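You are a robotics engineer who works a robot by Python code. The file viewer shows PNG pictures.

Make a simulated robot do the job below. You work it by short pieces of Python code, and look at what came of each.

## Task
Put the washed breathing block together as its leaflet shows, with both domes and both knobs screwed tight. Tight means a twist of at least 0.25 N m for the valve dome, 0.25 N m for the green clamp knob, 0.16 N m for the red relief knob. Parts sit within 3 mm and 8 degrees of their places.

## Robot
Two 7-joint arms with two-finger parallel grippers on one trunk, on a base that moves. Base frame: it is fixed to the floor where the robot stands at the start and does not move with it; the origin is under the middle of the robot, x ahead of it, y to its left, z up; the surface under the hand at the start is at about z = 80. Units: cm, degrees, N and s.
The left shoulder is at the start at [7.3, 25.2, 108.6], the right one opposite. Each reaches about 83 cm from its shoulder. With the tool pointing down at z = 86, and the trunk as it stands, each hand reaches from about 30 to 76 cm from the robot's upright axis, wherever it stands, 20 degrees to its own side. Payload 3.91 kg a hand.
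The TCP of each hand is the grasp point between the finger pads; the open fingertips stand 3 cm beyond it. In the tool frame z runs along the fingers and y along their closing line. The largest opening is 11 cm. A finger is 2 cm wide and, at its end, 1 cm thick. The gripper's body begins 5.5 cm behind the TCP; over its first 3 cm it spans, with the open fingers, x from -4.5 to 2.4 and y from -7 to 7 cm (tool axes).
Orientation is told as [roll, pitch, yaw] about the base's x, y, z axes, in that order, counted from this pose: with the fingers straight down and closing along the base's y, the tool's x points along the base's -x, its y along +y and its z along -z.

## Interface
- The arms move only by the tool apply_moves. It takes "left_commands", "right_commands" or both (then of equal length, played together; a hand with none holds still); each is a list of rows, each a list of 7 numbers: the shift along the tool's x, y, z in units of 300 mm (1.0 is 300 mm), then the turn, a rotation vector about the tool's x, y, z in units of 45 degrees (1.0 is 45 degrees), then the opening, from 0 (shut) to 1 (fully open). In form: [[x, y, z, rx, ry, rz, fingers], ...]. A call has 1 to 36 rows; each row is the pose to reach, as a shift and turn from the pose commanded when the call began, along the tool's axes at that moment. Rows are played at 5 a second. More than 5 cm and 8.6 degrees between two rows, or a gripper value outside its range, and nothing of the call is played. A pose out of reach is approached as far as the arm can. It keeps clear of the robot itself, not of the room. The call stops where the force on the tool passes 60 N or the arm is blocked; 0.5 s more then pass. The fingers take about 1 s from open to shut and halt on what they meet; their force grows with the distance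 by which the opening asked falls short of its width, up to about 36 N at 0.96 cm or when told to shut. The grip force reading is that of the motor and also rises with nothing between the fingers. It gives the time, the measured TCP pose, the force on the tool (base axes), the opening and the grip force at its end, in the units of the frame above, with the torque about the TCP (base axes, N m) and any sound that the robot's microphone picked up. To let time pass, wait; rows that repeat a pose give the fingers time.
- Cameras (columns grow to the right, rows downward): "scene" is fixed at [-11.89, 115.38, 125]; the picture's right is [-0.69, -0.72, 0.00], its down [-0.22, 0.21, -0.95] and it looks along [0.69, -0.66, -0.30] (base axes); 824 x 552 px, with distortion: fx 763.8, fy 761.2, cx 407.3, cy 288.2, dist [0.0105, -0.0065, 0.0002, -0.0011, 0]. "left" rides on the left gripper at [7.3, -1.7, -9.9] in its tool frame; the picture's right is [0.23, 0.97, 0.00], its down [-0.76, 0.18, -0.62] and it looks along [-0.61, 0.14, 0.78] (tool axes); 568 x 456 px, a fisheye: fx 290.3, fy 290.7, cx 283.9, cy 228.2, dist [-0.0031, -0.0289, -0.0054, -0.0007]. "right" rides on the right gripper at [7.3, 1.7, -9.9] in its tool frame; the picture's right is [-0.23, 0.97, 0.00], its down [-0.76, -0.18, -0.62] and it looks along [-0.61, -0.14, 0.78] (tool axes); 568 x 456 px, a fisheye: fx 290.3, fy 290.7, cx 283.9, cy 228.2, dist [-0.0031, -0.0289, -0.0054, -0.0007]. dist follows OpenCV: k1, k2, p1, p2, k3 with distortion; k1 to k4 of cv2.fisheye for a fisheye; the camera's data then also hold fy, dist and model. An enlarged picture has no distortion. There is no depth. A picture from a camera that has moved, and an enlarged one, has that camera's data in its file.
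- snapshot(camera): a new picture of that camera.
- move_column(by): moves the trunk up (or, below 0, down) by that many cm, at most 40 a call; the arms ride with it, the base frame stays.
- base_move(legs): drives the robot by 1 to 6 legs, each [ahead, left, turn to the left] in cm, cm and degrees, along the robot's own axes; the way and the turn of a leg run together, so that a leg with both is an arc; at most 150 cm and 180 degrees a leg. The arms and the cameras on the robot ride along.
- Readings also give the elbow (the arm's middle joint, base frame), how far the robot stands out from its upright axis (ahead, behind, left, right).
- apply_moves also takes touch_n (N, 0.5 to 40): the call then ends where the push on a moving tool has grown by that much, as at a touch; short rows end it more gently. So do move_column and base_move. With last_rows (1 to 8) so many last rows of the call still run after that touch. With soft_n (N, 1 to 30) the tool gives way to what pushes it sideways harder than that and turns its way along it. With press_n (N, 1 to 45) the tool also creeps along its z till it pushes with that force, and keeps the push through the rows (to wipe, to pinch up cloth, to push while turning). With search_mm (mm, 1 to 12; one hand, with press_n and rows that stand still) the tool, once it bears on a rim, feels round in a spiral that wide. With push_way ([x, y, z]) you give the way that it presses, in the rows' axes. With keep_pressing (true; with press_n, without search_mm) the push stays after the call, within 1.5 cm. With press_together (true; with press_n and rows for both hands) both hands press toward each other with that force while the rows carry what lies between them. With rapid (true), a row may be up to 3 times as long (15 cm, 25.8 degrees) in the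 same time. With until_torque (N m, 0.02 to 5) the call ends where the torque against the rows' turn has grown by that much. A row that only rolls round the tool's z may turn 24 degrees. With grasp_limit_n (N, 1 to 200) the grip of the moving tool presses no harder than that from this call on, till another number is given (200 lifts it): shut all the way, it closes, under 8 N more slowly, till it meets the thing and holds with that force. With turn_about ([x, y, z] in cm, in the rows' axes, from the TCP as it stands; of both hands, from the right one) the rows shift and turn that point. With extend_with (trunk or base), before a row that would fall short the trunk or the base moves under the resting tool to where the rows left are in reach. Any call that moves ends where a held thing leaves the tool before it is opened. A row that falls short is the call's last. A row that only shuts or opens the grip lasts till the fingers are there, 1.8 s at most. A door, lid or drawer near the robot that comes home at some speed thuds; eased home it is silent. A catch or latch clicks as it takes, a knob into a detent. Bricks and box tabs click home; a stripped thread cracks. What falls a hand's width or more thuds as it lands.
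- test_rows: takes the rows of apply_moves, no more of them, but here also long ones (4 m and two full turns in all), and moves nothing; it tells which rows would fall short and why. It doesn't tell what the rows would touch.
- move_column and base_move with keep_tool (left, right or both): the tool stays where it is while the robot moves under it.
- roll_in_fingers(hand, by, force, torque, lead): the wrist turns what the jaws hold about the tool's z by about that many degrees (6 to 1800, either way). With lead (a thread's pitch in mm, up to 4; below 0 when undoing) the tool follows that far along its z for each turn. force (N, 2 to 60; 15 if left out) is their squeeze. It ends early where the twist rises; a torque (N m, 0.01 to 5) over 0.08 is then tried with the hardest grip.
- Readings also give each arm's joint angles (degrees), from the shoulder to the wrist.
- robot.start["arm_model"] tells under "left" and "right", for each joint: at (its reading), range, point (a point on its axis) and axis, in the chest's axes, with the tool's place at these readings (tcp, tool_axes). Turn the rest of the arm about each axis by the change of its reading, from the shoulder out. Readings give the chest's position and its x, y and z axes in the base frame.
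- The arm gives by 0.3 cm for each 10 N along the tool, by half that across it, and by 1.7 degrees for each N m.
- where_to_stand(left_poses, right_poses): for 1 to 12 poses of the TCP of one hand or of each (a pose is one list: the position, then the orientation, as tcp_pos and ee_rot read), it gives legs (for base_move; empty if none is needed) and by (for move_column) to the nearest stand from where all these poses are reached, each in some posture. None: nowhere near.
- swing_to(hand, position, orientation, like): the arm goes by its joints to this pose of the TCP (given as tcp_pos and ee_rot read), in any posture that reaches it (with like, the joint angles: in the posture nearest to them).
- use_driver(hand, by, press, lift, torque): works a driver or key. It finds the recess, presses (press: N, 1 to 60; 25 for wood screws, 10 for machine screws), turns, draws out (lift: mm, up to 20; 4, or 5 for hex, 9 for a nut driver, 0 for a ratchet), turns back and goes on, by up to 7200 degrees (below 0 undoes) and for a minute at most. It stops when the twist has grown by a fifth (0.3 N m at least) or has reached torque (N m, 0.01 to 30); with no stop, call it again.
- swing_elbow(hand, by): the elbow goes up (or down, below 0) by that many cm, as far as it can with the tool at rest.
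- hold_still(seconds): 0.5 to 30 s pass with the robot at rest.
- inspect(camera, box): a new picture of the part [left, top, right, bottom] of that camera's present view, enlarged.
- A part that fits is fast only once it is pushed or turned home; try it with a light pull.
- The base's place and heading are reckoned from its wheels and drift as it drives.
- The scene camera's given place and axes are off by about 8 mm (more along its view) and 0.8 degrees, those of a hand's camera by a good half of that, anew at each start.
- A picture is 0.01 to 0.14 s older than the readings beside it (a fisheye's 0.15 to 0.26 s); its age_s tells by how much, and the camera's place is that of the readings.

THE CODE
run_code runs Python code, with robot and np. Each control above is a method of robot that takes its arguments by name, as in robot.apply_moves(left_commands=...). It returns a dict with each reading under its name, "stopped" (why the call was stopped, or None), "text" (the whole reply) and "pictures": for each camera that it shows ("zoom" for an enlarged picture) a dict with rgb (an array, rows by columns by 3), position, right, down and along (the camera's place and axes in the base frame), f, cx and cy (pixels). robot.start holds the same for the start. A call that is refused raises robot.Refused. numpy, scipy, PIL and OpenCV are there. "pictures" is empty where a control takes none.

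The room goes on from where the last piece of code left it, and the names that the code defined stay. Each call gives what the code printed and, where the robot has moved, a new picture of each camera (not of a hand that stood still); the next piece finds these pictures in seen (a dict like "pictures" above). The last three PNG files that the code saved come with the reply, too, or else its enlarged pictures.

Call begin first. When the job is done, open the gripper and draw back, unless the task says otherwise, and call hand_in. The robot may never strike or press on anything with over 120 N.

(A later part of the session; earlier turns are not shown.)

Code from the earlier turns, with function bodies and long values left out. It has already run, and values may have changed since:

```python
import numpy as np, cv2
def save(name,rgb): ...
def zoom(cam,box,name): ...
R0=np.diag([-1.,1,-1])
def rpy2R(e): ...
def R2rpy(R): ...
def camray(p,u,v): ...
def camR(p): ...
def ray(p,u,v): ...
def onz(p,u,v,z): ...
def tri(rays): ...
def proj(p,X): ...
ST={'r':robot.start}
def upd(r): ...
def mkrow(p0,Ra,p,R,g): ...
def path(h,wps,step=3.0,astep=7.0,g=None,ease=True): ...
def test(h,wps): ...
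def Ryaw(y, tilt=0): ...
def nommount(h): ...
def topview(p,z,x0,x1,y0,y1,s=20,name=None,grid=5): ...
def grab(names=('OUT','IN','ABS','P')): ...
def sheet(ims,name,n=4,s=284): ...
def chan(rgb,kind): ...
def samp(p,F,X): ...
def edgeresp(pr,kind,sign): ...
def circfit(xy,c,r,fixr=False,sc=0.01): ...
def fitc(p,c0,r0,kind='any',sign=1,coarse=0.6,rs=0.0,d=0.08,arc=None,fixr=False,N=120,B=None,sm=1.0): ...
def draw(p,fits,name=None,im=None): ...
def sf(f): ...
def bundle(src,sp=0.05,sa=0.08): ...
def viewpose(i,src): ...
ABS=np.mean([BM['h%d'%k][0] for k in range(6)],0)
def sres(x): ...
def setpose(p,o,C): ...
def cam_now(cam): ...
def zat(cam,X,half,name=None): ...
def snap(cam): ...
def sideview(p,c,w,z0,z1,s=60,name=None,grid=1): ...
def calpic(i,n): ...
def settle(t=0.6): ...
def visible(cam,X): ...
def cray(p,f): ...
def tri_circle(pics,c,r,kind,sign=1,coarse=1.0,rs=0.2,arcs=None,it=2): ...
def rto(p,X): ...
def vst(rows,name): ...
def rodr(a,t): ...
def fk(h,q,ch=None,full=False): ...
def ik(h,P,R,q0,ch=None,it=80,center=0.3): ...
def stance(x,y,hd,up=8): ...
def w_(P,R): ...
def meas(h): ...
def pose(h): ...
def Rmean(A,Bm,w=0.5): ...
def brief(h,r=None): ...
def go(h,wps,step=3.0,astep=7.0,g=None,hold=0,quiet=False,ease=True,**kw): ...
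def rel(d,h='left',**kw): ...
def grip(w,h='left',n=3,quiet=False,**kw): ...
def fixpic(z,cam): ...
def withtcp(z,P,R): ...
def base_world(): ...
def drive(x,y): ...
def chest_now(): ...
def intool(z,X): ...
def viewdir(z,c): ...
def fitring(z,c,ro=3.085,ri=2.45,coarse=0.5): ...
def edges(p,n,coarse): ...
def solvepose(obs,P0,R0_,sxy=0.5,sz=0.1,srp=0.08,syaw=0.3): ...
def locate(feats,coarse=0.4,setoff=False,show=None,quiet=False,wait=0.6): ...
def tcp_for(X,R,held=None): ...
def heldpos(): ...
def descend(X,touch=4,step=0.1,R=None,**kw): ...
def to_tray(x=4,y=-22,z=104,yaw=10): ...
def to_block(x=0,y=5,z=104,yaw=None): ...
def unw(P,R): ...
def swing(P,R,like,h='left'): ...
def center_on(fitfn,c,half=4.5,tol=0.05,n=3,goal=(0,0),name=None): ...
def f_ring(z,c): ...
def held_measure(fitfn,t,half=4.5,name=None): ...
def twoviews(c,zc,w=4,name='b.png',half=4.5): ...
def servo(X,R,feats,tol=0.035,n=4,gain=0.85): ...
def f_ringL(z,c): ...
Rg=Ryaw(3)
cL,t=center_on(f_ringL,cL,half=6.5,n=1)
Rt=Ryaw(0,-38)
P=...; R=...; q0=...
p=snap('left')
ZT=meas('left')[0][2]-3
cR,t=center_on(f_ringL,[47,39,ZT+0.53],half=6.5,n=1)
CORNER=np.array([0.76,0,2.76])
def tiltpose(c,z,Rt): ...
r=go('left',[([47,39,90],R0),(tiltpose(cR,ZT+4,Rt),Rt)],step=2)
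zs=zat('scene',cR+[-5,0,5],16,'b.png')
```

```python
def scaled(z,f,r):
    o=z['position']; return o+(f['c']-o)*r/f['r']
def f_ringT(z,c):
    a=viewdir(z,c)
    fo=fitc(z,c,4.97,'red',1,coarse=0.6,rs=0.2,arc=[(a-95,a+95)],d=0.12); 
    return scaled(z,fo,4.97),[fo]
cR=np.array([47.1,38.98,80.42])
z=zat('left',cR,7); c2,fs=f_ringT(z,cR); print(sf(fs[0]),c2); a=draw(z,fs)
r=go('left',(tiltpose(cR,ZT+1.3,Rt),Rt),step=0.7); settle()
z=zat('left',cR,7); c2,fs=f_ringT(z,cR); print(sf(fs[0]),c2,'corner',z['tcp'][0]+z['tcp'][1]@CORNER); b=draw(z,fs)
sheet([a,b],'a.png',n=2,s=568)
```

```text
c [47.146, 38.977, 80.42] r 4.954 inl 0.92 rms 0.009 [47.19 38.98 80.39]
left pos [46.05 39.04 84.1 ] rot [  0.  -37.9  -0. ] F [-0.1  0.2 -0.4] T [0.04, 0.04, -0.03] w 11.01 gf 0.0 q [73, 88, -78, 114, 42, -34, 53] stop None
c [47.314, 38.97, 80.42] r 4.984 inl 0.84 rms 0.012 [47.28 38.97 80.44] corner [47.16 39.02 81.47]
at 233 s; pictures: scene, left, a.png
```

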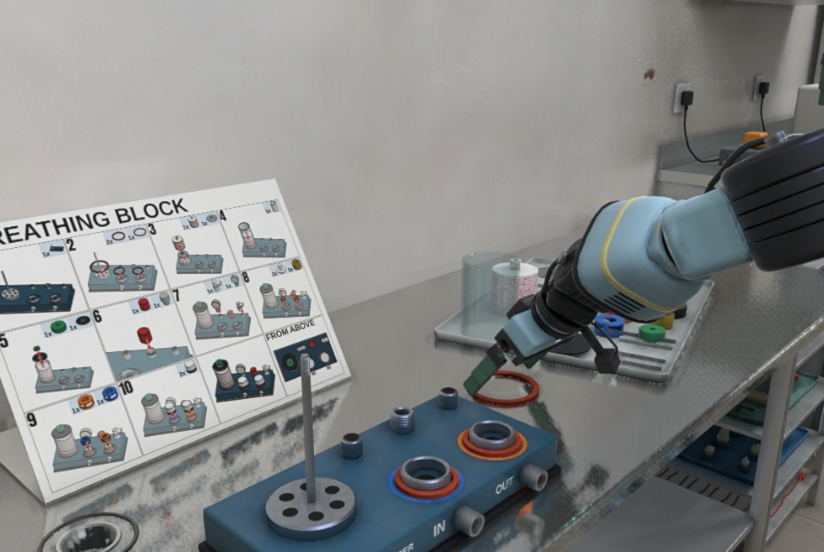

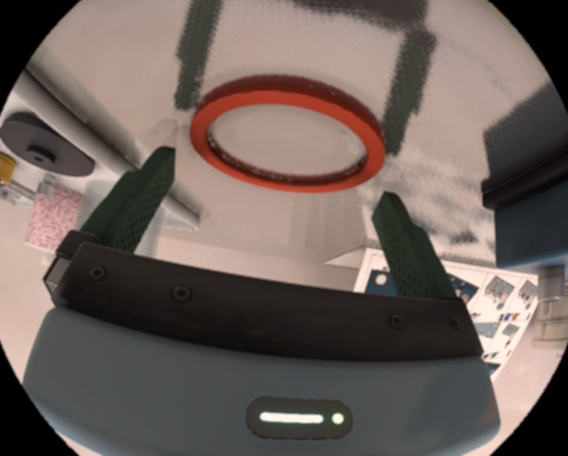

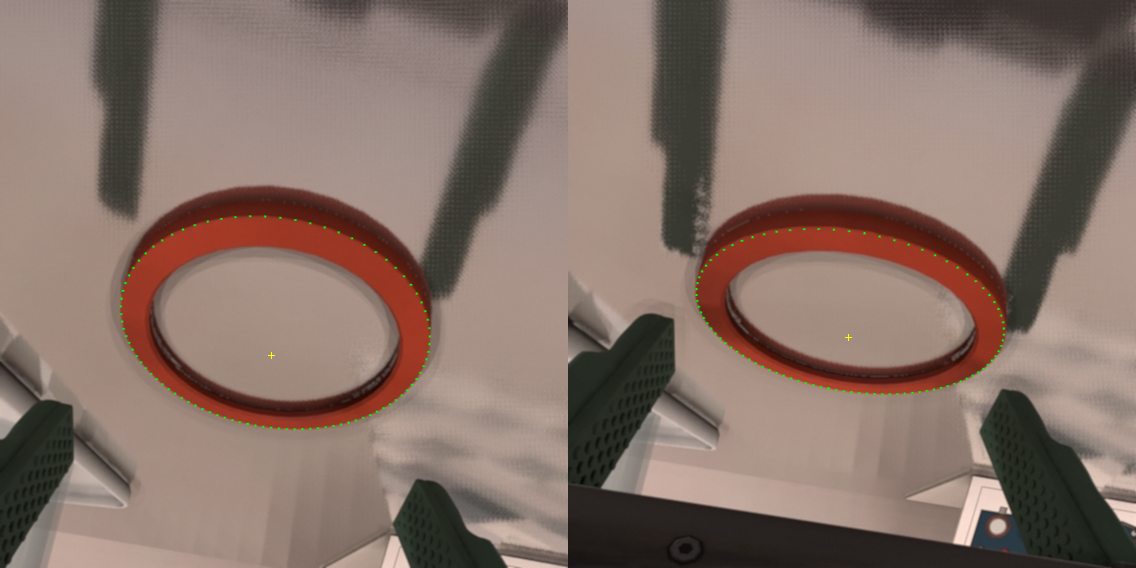

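```python
r=rel([0,-0.03,-1.7],step=0.1,touch_n=2.5,ease=False); P,R=pose('left'); print('corner',P+R@CORNER)
grip(0,grasp_limit_n=22,n=6); settle()
z=zat('left',cR,7); c2,fs=f_ringT(z,[47.25,38.97,80.42]); print(sf(fs[0]),c2,intool(z,c2)); a=draw(z,fs); t=intool(z,c2)
r=rel([0,0,1.5],step=0.3); settle()
P,R=pose('left'); z=zat('left',P+R@t,7); P,R=z['tcp']; c2,fs=f_ringT(z,P+R@t); print(sf(fs[0]),c2,intool(z,c2)); b=draw(z,fs)
sheet([a,b],'a.png',n=2,s=568)
zs=zat('scene',c2,9,'b.png')
```

```text
left pos [45.96 39.05 83.1 ] rot [  0.  -37.9  -0. ] F [-0.1  0.   0.6] T [0.02, -0.01, -0.01] w 11.01 gf 0.2 q [72, 87, -79, 114, 40, -33, 55] stop stopped in row 15 (left hand): the force on the tool changed by as much as was asked; the commanded pose now lies on the row's line, as far along as the tool got
   >> stopped in row 15 (left hand): the force on the tool changed by as much as was asked; the commanded pose now lies on the row's line, as far along as the tool got
corner [47.06 39.05 80.46]
left pos [45.98 39.12 83.08] rot [  0.  -37.9  -0. ] F [ 0.  -0.6  0. ] T [0.01, 0.02, 0.0] w 9.82 gf 19.0 q [72, 87, -78, 113, 40, -34, 55] stop None
c [47.858, 39.138, 80.42] r 5.018 inl 0.57 rms 0.013 [47.73 39.12 80.48] [0.25 0.03 3.01]
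left pos [46.04 38.98 84.46] rot [  0.  -37.9   0.1] F [ 0.9 -0.3  0.1] T [-0.02, 0.0, -0.02] w 9.82 gf 18.9 q [73, 88, -77, 115, 42, -35, 53] stop None
c [47.712, 39.014, 81.93] r 4.958 inl 0.67 rms 0.011 [47.74 39.02 81.92] [0.22 0.05 3.06]
at 241 s; pictures: scene, left, a.png, b.png
```

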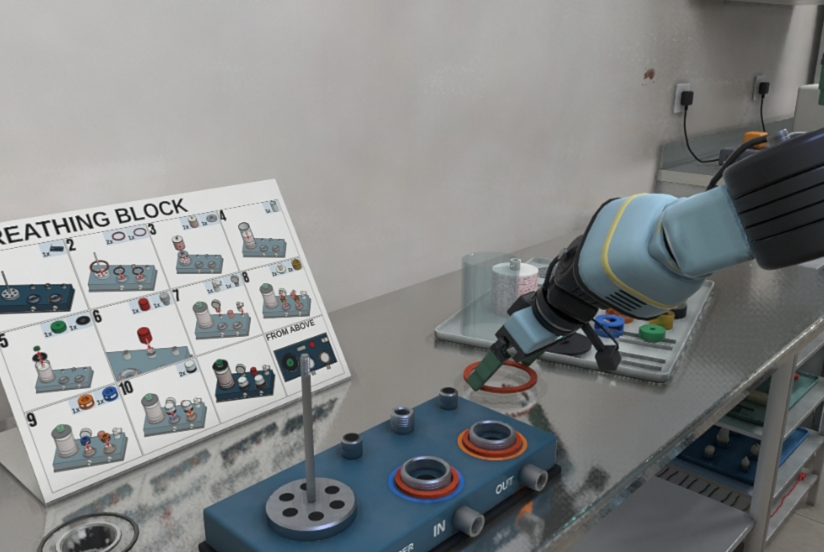

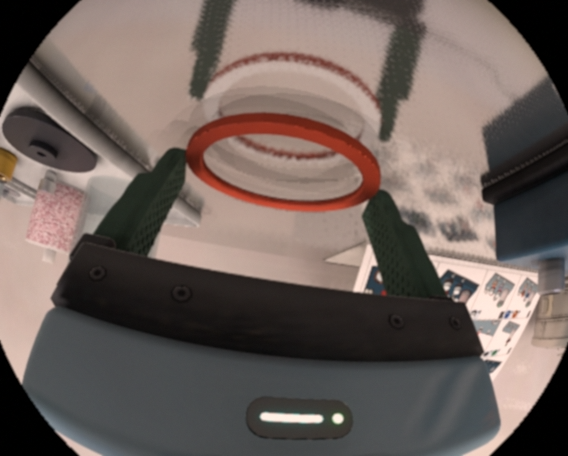

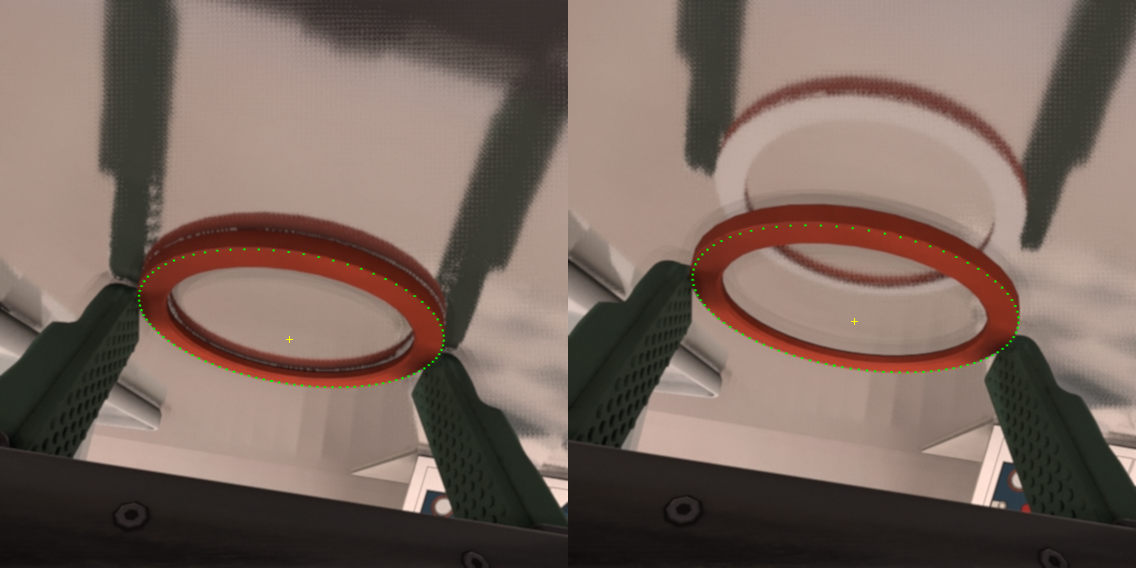

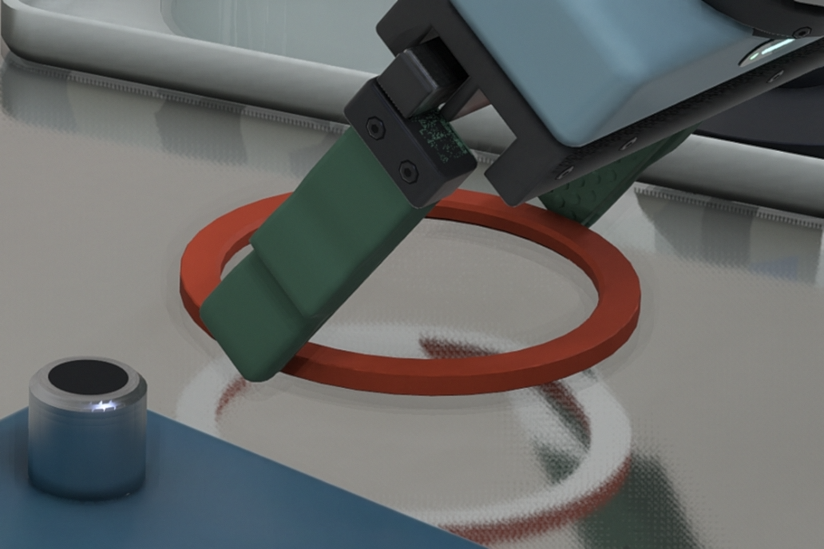

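```python
r=rel([0,0,-2.0],step=0.1,touch_n=2.5,ease=False)
grip(11,n=4); r=rel([0,0,0.8],step=0.3); settle()
z=zat('left',cR,7); c2,fs=f_ringT(z,[47.7,39.0,80.42]); P,R=z['tcp']; cc=P+R@CORNER; print(sf(fs[0]),c2,'corner',cc)
r=rel([c2[0]-cc[0]+0.12,c2[1]-cc[1],0],hold=2)
r=rel([0,0,-1.4],step=0.08,touch_n=2.5,ease=False); settle()
z=zat('left',cR,7); c2,fs=f_ringT(z,c2); print(sf(fs[0]),c2,intool(z,c2))
r=rel([0,0,-0.08],hold=2)
grip(0,grasp_limit_n=16,n=6); settle()
z=zat('left',cR,7); c2,fs=f_ringT(z,c2); print(sf(fs[0]),c2,intool(z,c2)); a=draw(z,fs); t=intool(z,c2)
r=rel([0,0,1.5],step=0.3); settle()
P,R=pose('left'); z=zat('left',P+R@t,7); P,R=z['tcp']; c2,fs=f_ringT(z,P+R@t); print(sf(fs[0]),c2,intool(z,c2)); b=draw(z,fs)
sheet([a,b],'a.png',n=2,s=568)
zs=zat('scene',c2,9,'b.png')
```

```text
left pos [45.97 39.04 83.05] rot [  0.  -37.9  -0. ] F [0.5 0.1 0. ] T [0.02, 0.02, -0.01] w 9.82 gf 19.5 q [71, 87, -78, 113, 40, -33, 55] stop stopped in row 18 (left hand): the force on the tool changed by as much as was asked; the commanded pose now lies on the row's line, as far along as the tool got
   >> stopped in row 18 (left hand): the force on the tool changed by as much as was asked; the commanded pose now lies on the row's line, as far along as the tool got
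left pos [46.19 39.03 83.11] rot [  0.  -37.9  -0. ] F [ 0.4  0.  -0.9] T [0.02, -0.03, 0.05] w 10.99 gf 0.1 q [71, 87, -78, 113, 40, -34, 55] stop None
left pos [46.08 38.96 83.8 ] rot [  0.  -37.9  -0. ] F [-1.   0.6 -0.9] T [0.0, 0.01, 0.01] w 10.99 gf 0.1 q [72, 87, -77, 114, 41, -34, 54] stop None
c [47.858, 39.055, 80.42] r 4.982 inl 0.75 rms 0.011 [47.83 39.05 80.44] corner [47.22 39.01 81.19]
left pos [46.66 39.02 83.7 ] rot [  0.  -37.9   0.1] F [ 0.4 -0.1 -0.1] T [0.02, -0.01, 0.03] w 10.99 gf 0.0 q [72, 86, -77, 113, 42, -35, 52] stop None
left pos [46.88 39.07 82.9 ] rot [  0.  -37.9  -0. ] F [ 0.2  0.1 -0.5] T [0.03, -0.01, -0.05] w 10.99 gf 0.1 q [71, 86, -77, 112, 41, -34, 53] stop stopped in row 14 (left hand): the force on the tool changed by as much as was asked; the commanded pose now lies on the row's line, as far along as the tool got
   >> stopped in row 14 (left hand): the force on the tool changed by as much as was asked; the commanded pose now lies on the row's line, as far along as the tool got
c [47.66, 39.021, 80.436] r 4.922 inl 0.67 rms 0.012 [47.78 39.03 80.38] [ 0.88 -0.04  2.57]
left pos [46.87 39.04 82.9 ] rot [ -0.  -38.    0.2] F [1.4 1.2 2.8] T [-0.06, -0.06, 0.04] w 10.99 gf 0.0 q [71, 86, -77, 112, 41, -34, 54] stop None
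left pos [46.71 38.89 83.  ] rot [  0.  -38.3   0.1] F [-0.3  0.3  3. ] T [-0.06, -0.06, 0.01] w 9.82 gf 13.3 q [71, 86, -77, 112, 40, -34, 54] stop None
c [47.79, 38.901, 80.379] r 5.047 inl 0.51 rms 0.013 [47.59 38.88 80.47] [ 0.9  -0.02  2.5 ]
left pos [46.76 39.1  84.41] rot [  0.2 -38.2  -0.1] F [-0.2 -1.1  0. ] T [0.0, 0.01, 0.0] w 9.82 gf 13.7 q [72, 87, -76, 114, 43, -35, 52] stop None
c [47.646, 39.088, 81.897] r 4.949 inl 0.65 rms 0.013 [47.7  39.09 81.87] [0.88 0.02 2.55]
at 259 s; pictures: scene, left, a.png, b.png
```

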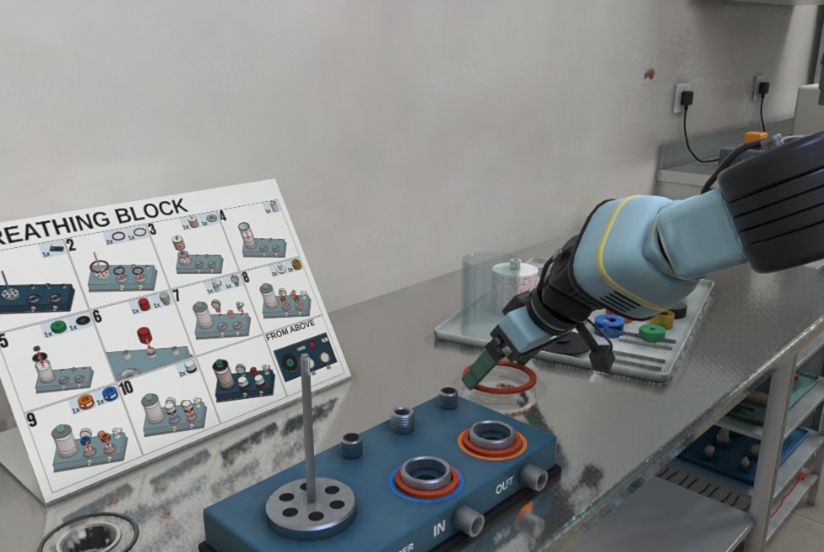

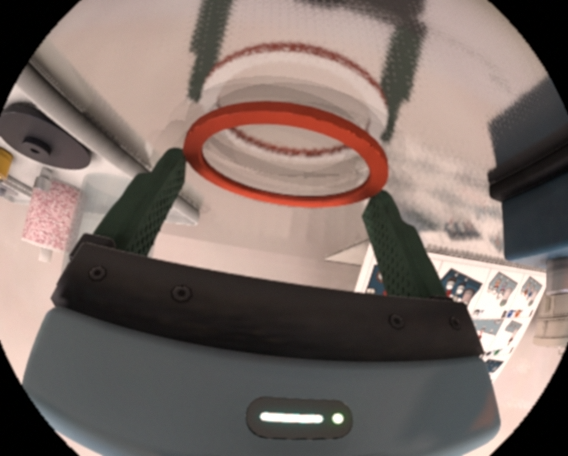

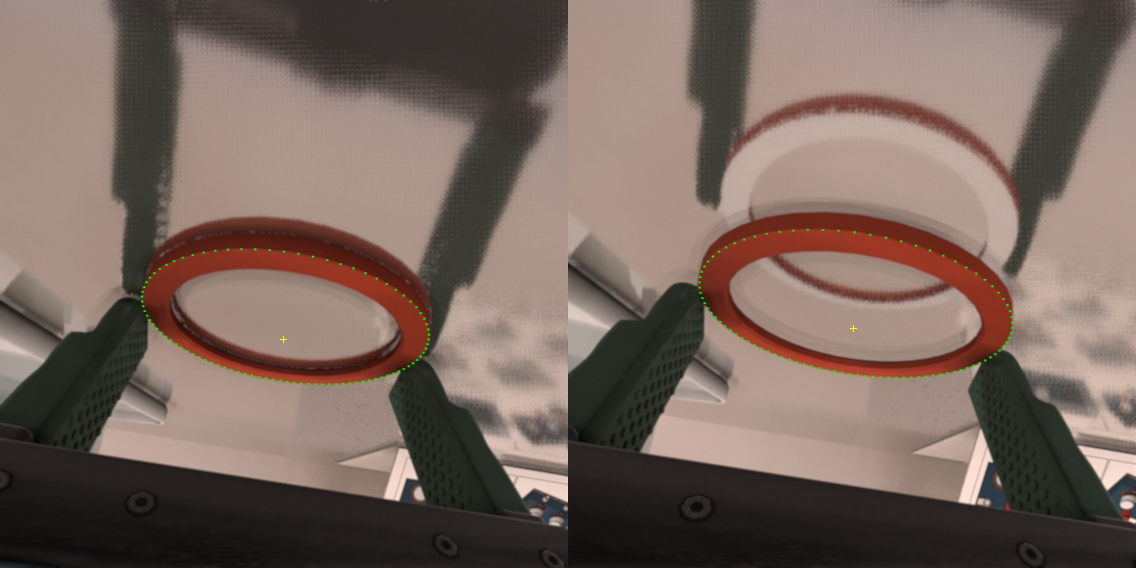

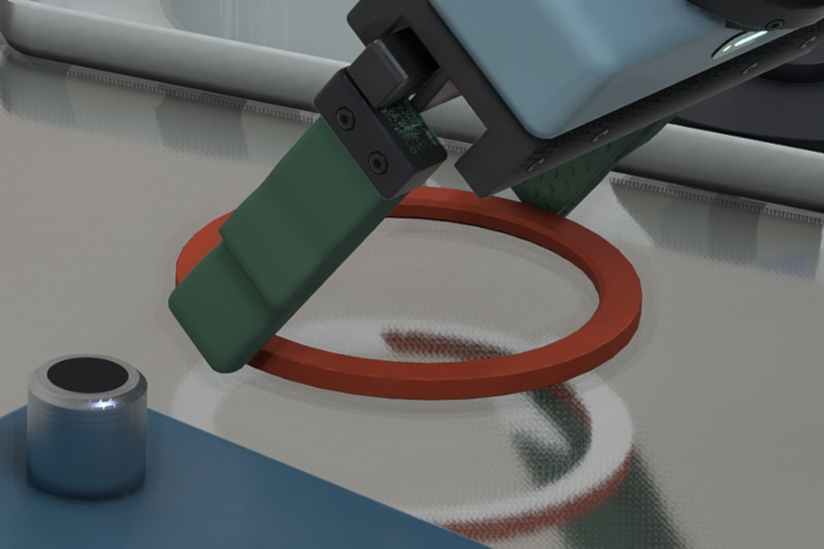

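```python
t=intool(z,c2); t[1]=0.0
HELD=t+Rt.T@np.array([0,0,-0.45]); print(HELD)
P,R=pose('left')
r=go('left',[(P+[0,0,8],Rt),([42,40,107],Rt)],step=2.5)
drive(0,5); settle(1.0)
wp=[(tcp_for([35.5,70,104],Rt),Rt),(tcp_for([ABS[0]-1,ABS[1],104],Rt),Rt)]
print(test('left',wp+[(tcp_for([ABS[0],ABS[1],84.8],Rt),Rt)]))
r=go('left',wp,step=2.5)
locate(['IN','OUT','p1','p3','ABS'],coarse=1.0,setoff=True,show='a.png')
```

```text
[1.16 0.   2.9 ]
left pos [ 41.9   39.94 107.19] rot [  0.2 -38.2  -0.1] F [-0.3  0.4 -0.9] T [-0.01, -0.01, 0.02] w 9.82 gf 13.8 q [88, 105, -56, 127, 83, -58, 29] stop None
base [-0.67  4.56 -0.01]
left pos [ 41.66  52.91 107.05] rot [  0.1 -38.2  -0. ] F [ 0.4  0.1 -0.3] T [-0.04, -0.02, -0.06] w 9.82 gf 13.7 q [88, 105, -56, 127, 82, -58, 29] stop None
every row is in reach
left pos [ 34.87  79.12 107.06] rot [  0.2 -38.2  -0. ] F [-0.2 -0.7  0.2] T [0.0, 0.01, 0.0] w 9.82 gf 13.6 q [96, 110, -70, 81, 115, -60, -32] stop None
loc [('p1', np.float64(1.0)), ('p3', np.float64(0.86))] corr [ 0.1   0.09 -0.12 -0.    0.01  0.05] rms 0.009 P [35.027, 79.188, 106.976] rot [  0.12 -38.29   0.08]
at 270 s; pictures: scene, right, left, a.png
```

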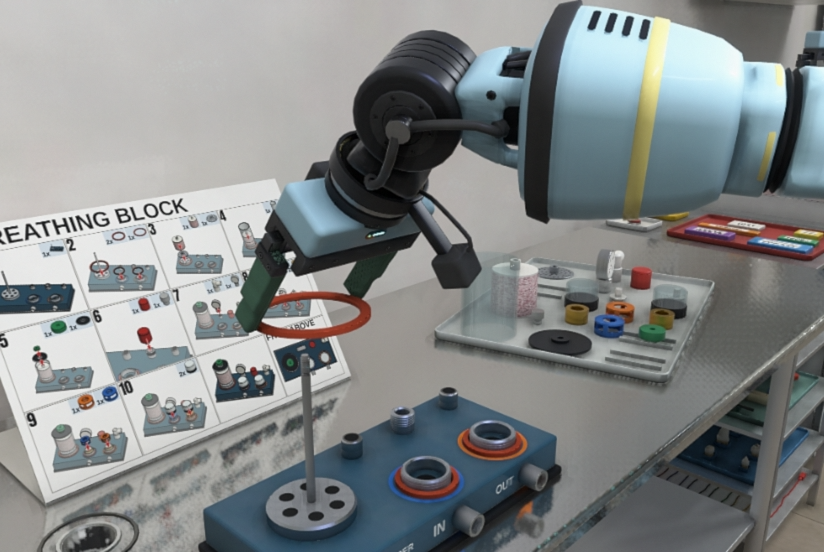

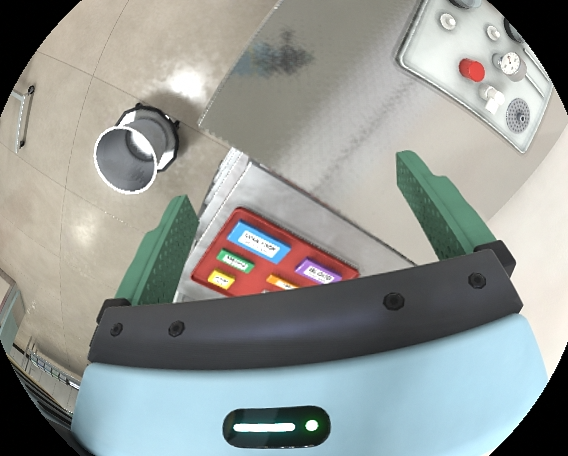

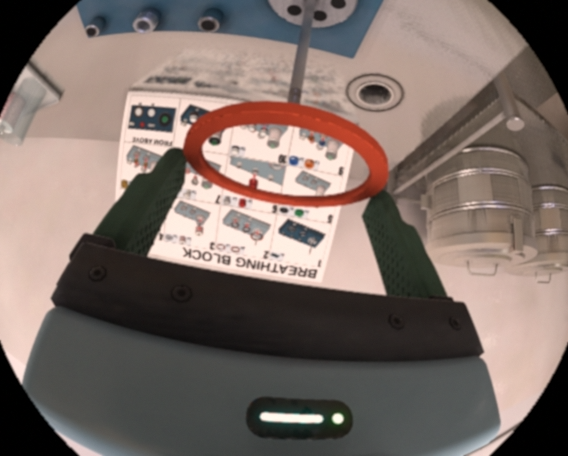

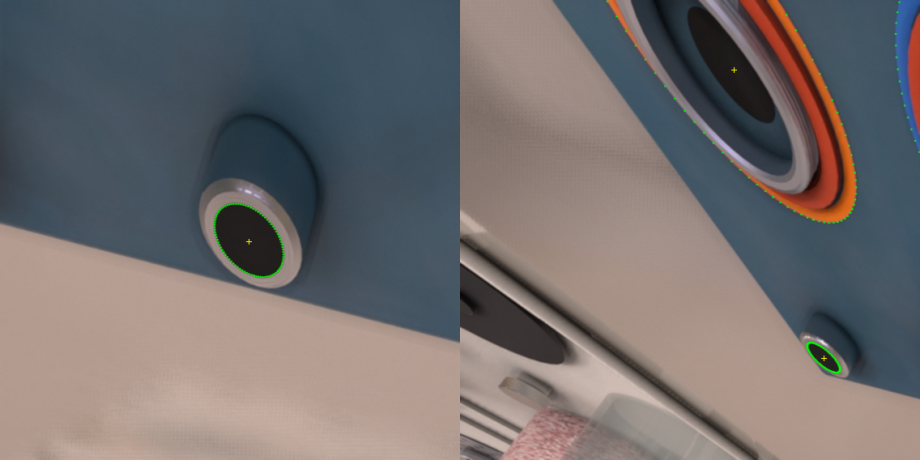

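```python
z=zoom('left',[122,92,182,142],'c.png')
r=descend([ABS[0]-1.2,ABS[1],94],touch=3,step=0.5)
locate(['IN','p1','p3','ABS'])
r=descend([ABS[0]-0.8,ABS[1],88.5],touch=3,step=0.4)
locate(['IN','p1','p3','ABS'],show='a.png')
zs=zat('scene',[ABS[0]-2,ABS[1],94],17,'b.png')
```

```text
left pos [34.78 79.36 96.91] rot [  0.2 -38.2   0. ] F [-0.2 -0.3  0.6] T [-0.01, 0.02, 0.0] w 9.82 gf 13.9 q [96, 109, -87, 82, 122, -44, -41] stop None
  held bottom at [35.63 79.29 93.96]
loc [('p1', np.float64(1.0)), ('h0', np.float64(1.0)), ('h1', np.float64(1.0)), ('h2', np.float64(1.0)), ('h3', np.float64(1.0)), ('h4', np.float64(1.0)), ('h5', np.float64(0.83))] corr [ 0.03 -0.14 -0.05  0.09 -0.   -0.03] rms 0.005 P [34.771, 79.215, 96.96] rot [  0.24 -38.28  -0.01]
left pos [35.05 79.23 91.53] rot [  0.2 -38.2   0. ] F [-0.2  0.6 -0.1] T [0.03, 0.0, 0.01] w 9.82 gf 13.6 q [98, 106, -97, 80, 128, -37, -47] stop None
  held bottom at [35.97 79.23 88.52]
loc [('IN', np.float64(0.66)), ('p1', np.float64(0.82)), ('h0', np.float64(0.64)), ('h4', np.float64(1.0)), ('h5', np.float64(0.83))] corr [ 0.07 -0.05  0.04  0.07  0.03  0.06] rms 0.008 P [35.056, 79.175, 91.612] rot [  0.3  -38.25   0.03]
at 279 s; pictures: scene, left, c.png, a.png, b.png
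```

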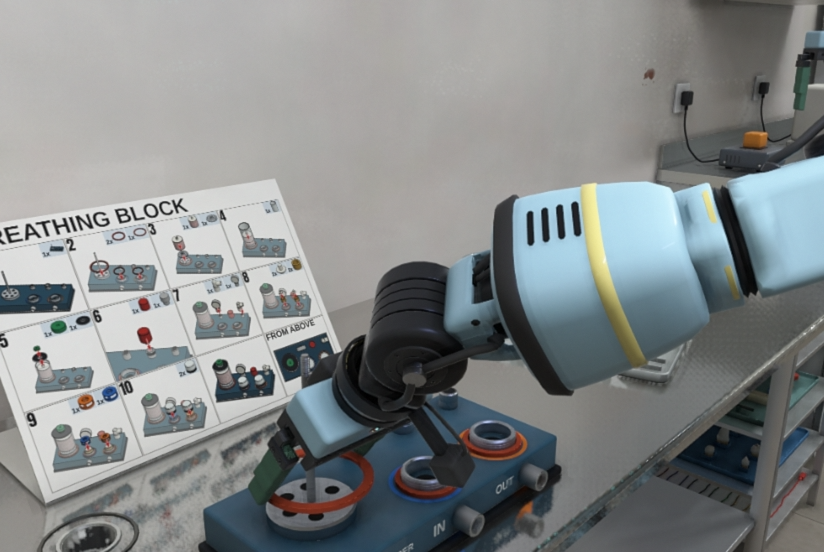

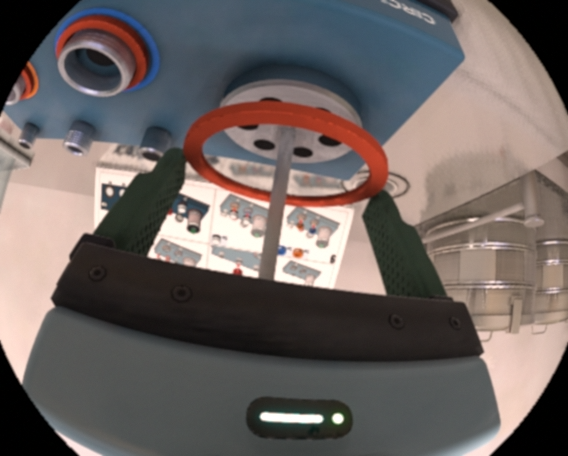

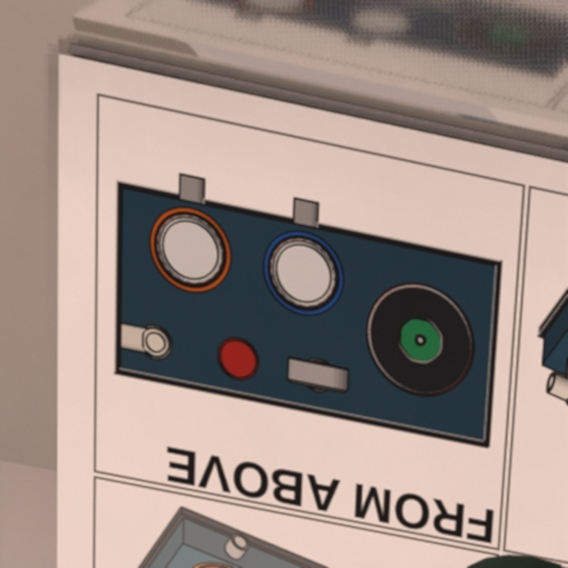

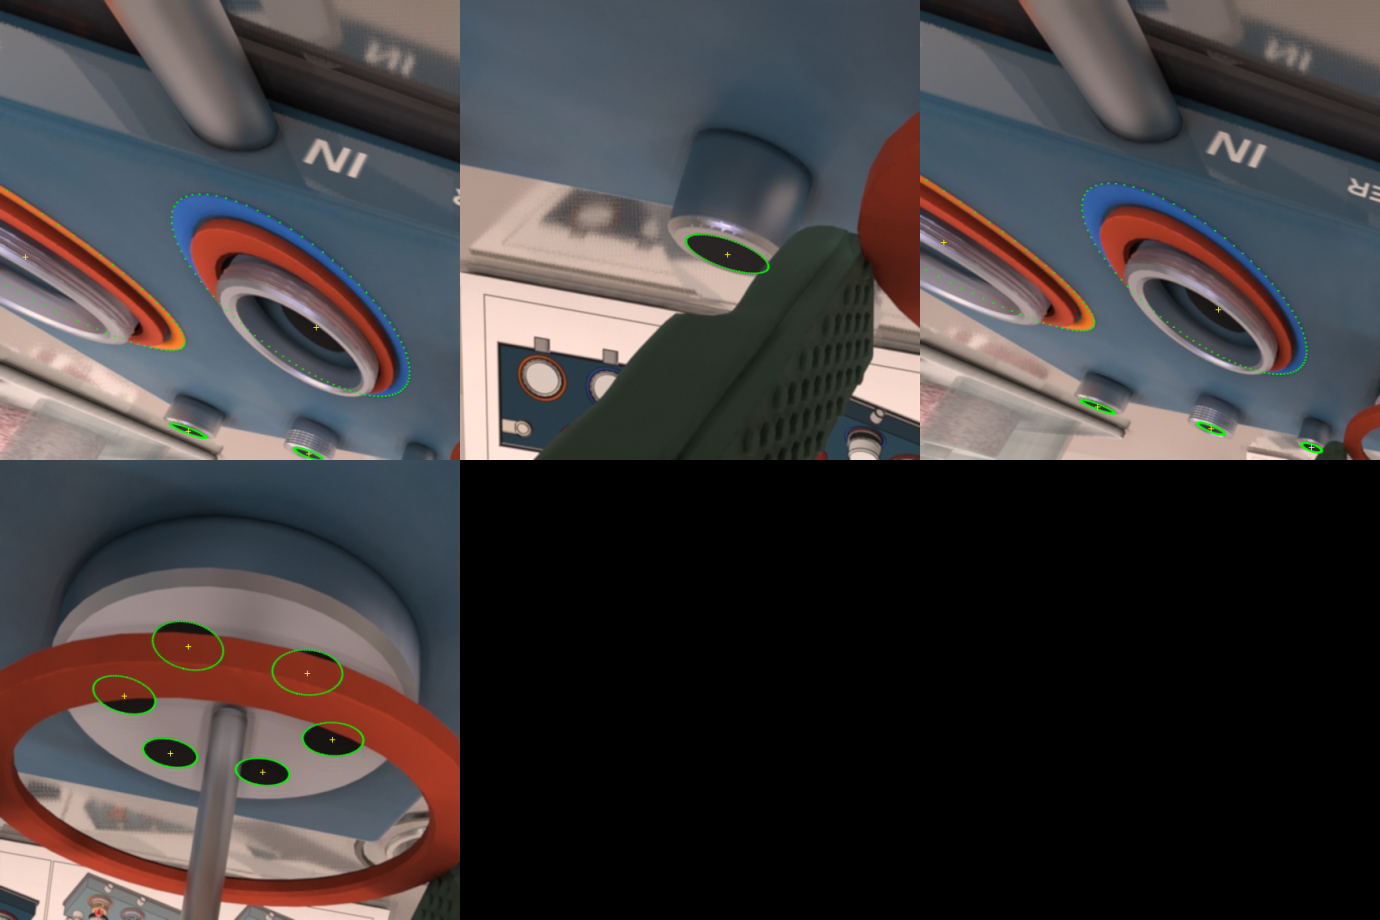

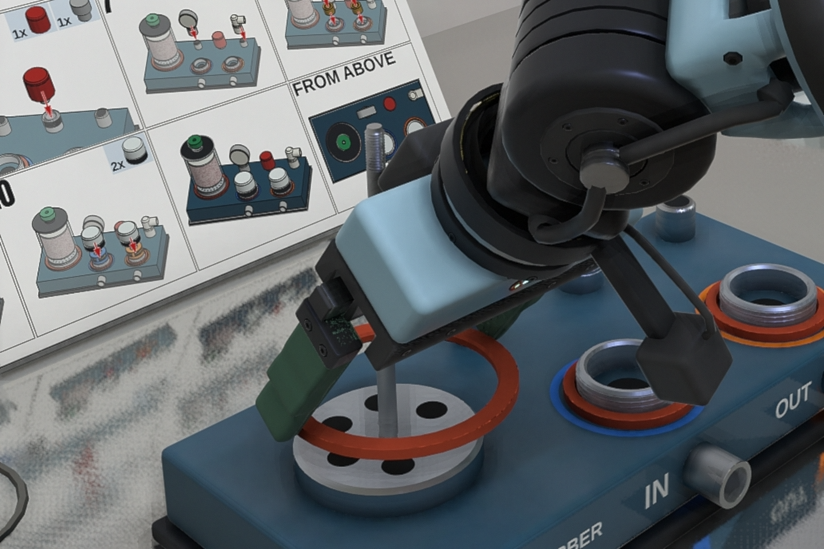

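```python
r=descend([ABS[0]-0.3,ABS[1],87.0],touch=2.5,step=0.15)
r=descend([ABS[0],ABS[1],86.6],touch=2.5,step=0.08)
locate(['IN','p1','ABS']); print('held',heldpos(),'ABS',ABS)
P,R=pose('left'); ct=P+R@t
z=withtcp(zat('left',ct,7),P,R); c2,fs=f_ringT(z,ct); print('hand',sf(fs[0]),c2)
zs=zat('scene',ct,9); a0=viewdir(zs,ct); f=fitc(zs,ct,4.97,'red',1,coarse=0.4,rs=0.0,arc=(a0+20,a0+100),fixr=True); f2=fitc(zs,ct,4.97,'red',1,coarse=0.4,arc=(a0-105,a0-20),fixr=True); print('scene',sf(f),sf(f2))
a=sideview(zs,ABS,6,82,91,80); vst([[a,draw(z,fs)[:,:][np.linspace(0,567,720).astype(int)]]],'a.png')
```

```text
left pos [35.43 79.35 89.8 ] rot [  0.2 -38.2   0. ] F [0.4 0.1 0.9] T [-0.01, -0.02, 0.03] w 9.82 gf 13.3 q [98, 104, -100, 78, 131, -35, -49] stop None
  held bottom at [36.5  79.22 87.  ]
left pos [35.85 79.32 89.55] rot [  0.2 -38.2   0. ] F [ 1.3 -0.3  0.5] T [0.01, -0.02, 0.02] w 9.82 gf 13.8 q [98, 103, -100, 77, 131, -35, -50] stop None
  held bottom at [36.8  79.22 86.6 ]
loc [('IN', np.float64(0.62)), ('h0', np.float64(1.0)), ('h1', np.float64(0.94)), ('h2', np.float64(0.8)), ('h3', np.float64(1.0)), ('h4', np.float64(0.99)), ('h5', np.float64(0.82))] corr [ 0.06 -0.1   0.05 -0.05 -0.07 -0.05] rms 0.007 P [35.875, 79.228, 89.543] rot [  0.13 -38.33   0.05]
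held [36.77 79.24 86.55] ABS [36.8  79.22 86.11]
hand c [36.777, 79.241, 87.002] r 4.968 inl 0.46 rms 0.014 [36.78 79.24 87.  ]
scene c [36.65, 78.734, 87.002] r 4.970 inl 0.27 rms 0.009 c [36.729, 79.217, 87.002] r 4.970 inl 0.64 rms 0.007
at 284 s; pictures: scene, left, a.png
```

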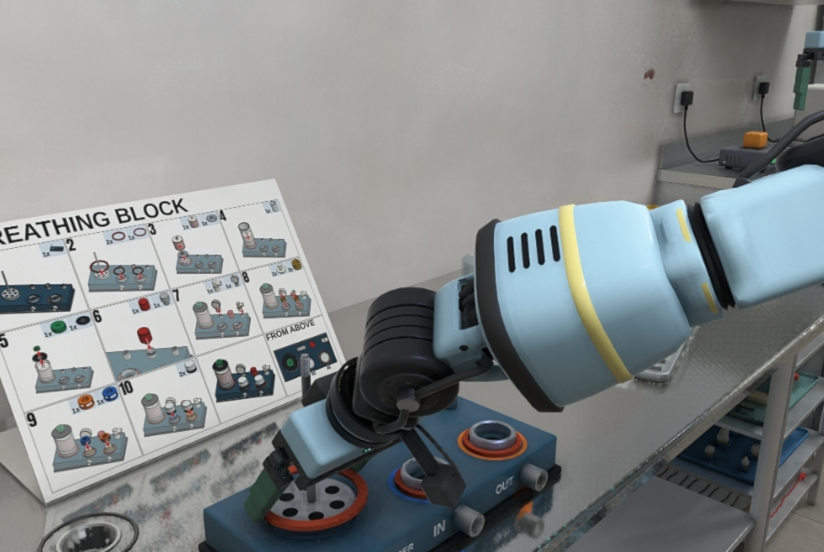

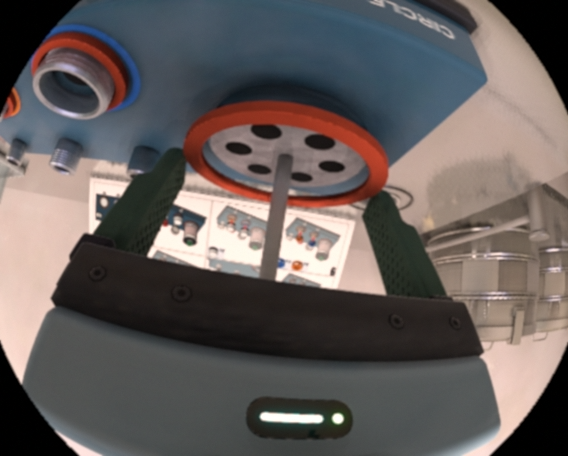

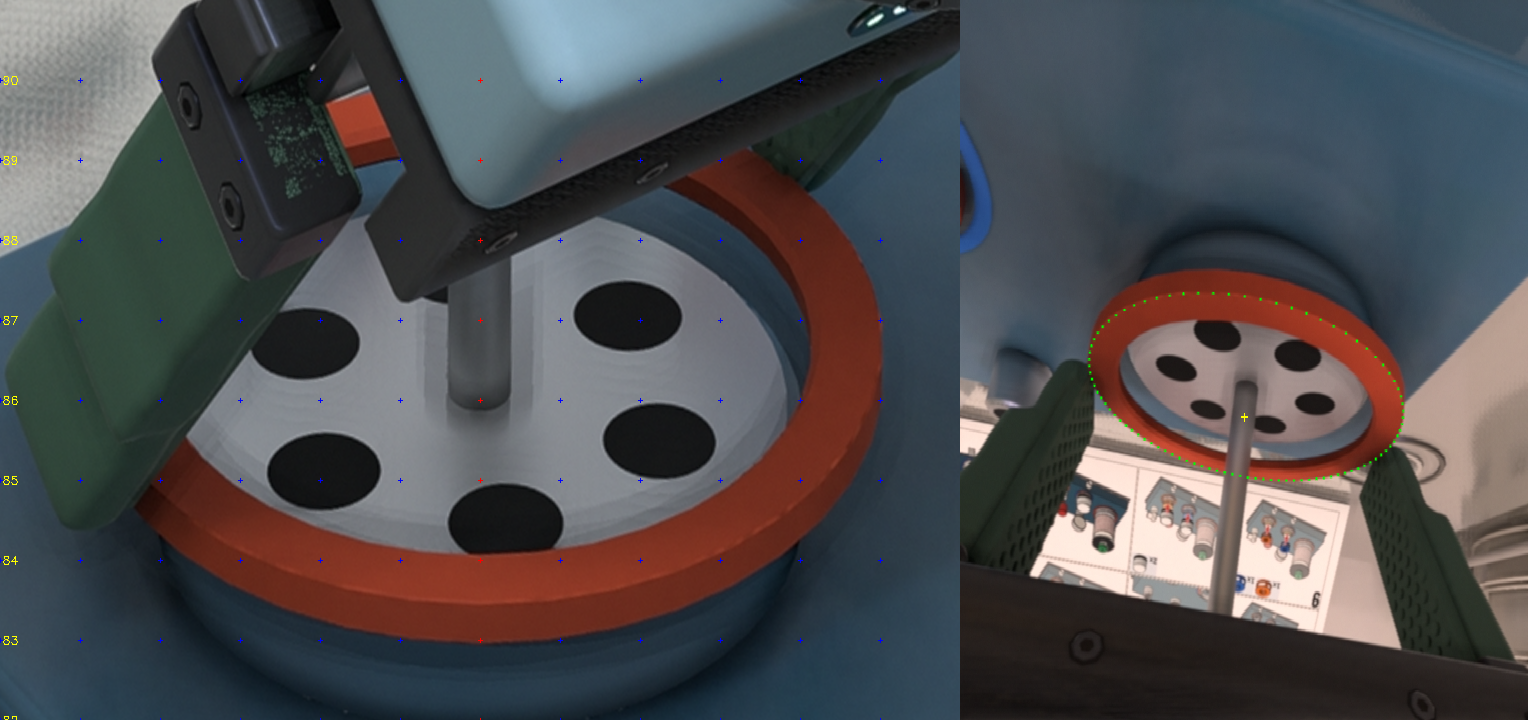

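```python
r=descend([ABS[0]+0.06,ABS[1],86.3],touch=3,step=0.07)
r=descend([ABS[0]+0.06,ABS[1],84.5],touch=3,step=0.08)
locate(['IN','p1','ABS']); print('held',heldpos(),'ABS',ABS)
zs=zat('scene',ABS,9); z=zat('left',ABS,7)
a=sideview(zs,ABS,6,81,90,80); vst([[a,cv2.resize(z['rgb'],(720,720))]],'a.png')
```

```text
left pos [35.85 79.23 89.3 ] rot [  0.2 -38.2   0. ] F [ 0.6  1.  -0.5] T [0.01, -0.01, 0.03] w 9.82 gf 14.0 q [98, 103, -101, 77, 132, -34, -50] stop None
  held bottom at [36.86 79.22 86.3 ]
left pos [35.93 79.27 87.75] rot [  0.1 -38.2   0. ] F [-0.5 -0.5  0. ] T [-0.03, 0.0, 0.0] w 9.82 gf 13.1 q [99, 102, -104, 76, 135, -32, -53] stop stopped in row 22 (left hand): the force on the tool changed by as much as was asked; the commanded pose now lies on the row's line, as far along as the tool got
   >> stopped in row 22 (left hand): the force on the tool changed by as much as was asked; the commanded pose now lies on the row's line, as far along as the tool got
  held bottom at [36.81 79.27 84.76]
loc [('IN', np.float64(0.6)), ('h0', np.float64(0.99)), ('h1', np.float64(1.0)), ('h2', np.float64(1.0)), ('h3', np.float64(0.99)), ('h4', np.float64(0.96)), ('h5', np.float64(0.78))] corr [-0.02 -0.04  0.03 -0.02 -0.08  0.06] rms 0.008 P [35.919, 79.165, 87.803] rot [  0.07 -38.35   0.1 ]
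held [36.81 79.17 84.81] ABS [36.8  79.22 86.11]
at 290 s; pictures: scene, left, a.png
```

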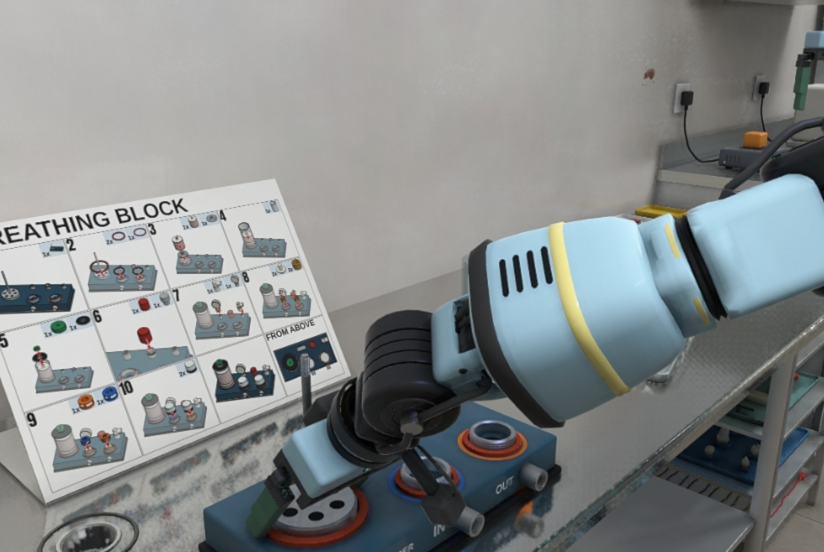

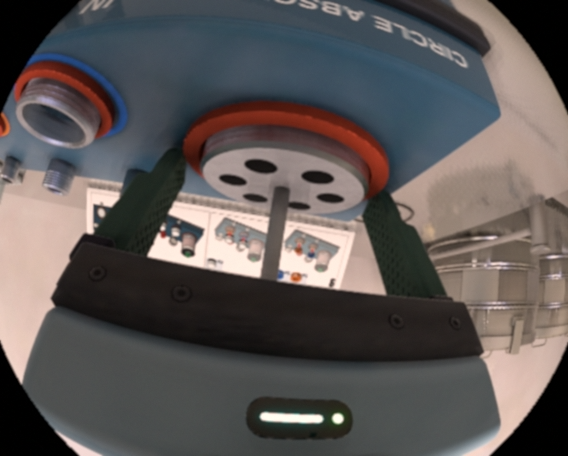

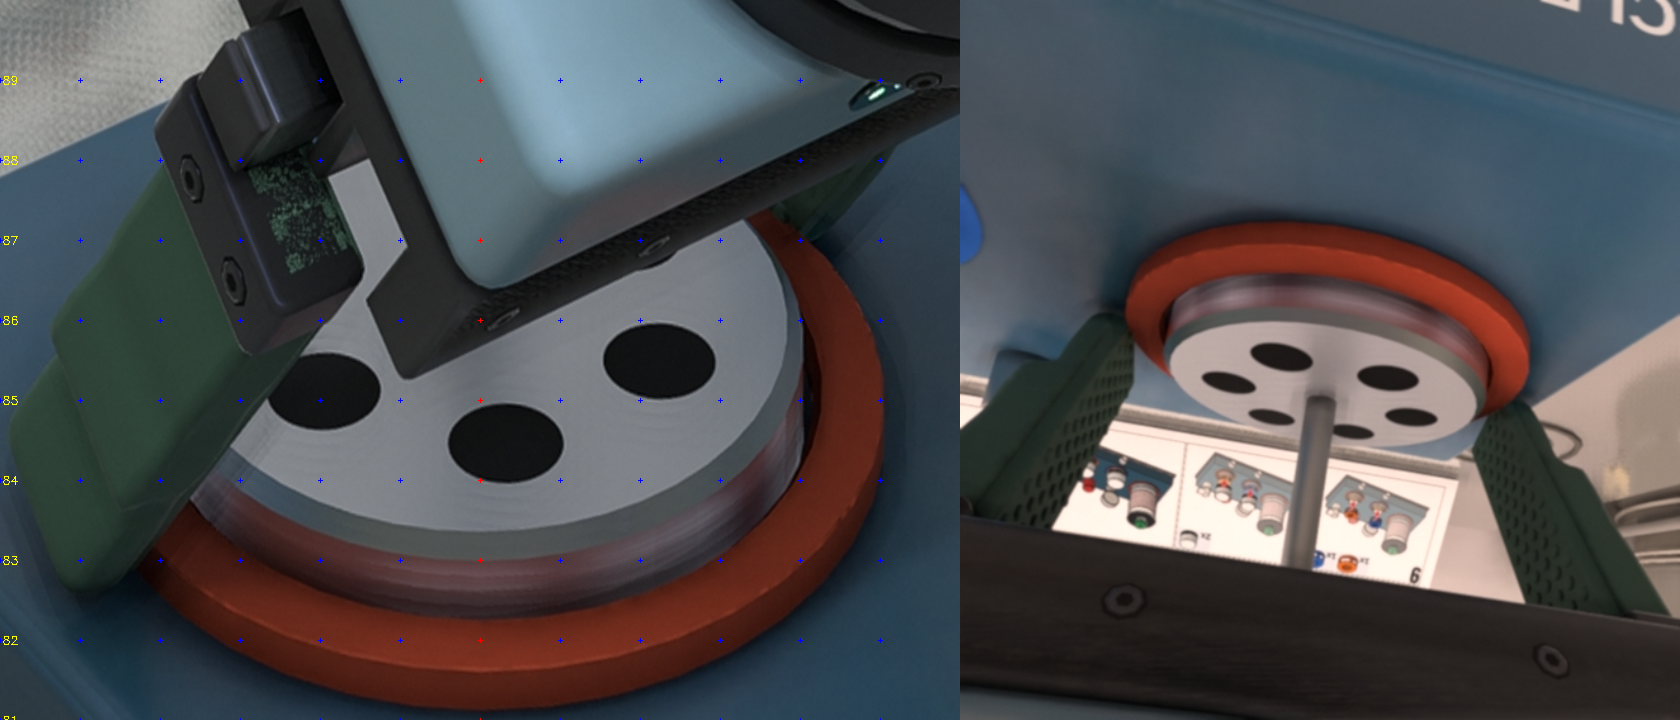

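```python
grip(11,n=4)
P,R=pose('left')
r=go('left',[(P+[-0.3,0,1.0],R),(P+[-3,0,6],R),([31,72,104],R)],step=1.5); settle()
p=snap('left'); save('a.png',cv2.resize(p['rgb'],(1136,912)))
zs=zat('scene',[35,70,86],16,'b.png')
```

```text
left pos [35.93 79.27 87.75] rot [  0.1 -38.2   0. ] F [1.2 0.5 0.2] T [-0.01, 0.02, -0.02] w 11.01 gf 0.0 q [99, 102, -104, 76, 135, -32, -53] stop None
left pos [ 31.04  72.02 103.94] rot [  0.1 -38.2   0. ] F [0.2 0.7 0. ] T [0.0, 0.0, 0.01] w 11.01 gf 0.1 q [88, 124, -75, 104, 118, -44, -27] stop None
at 296 s; pictures: scene, left, a.png, b.png
```

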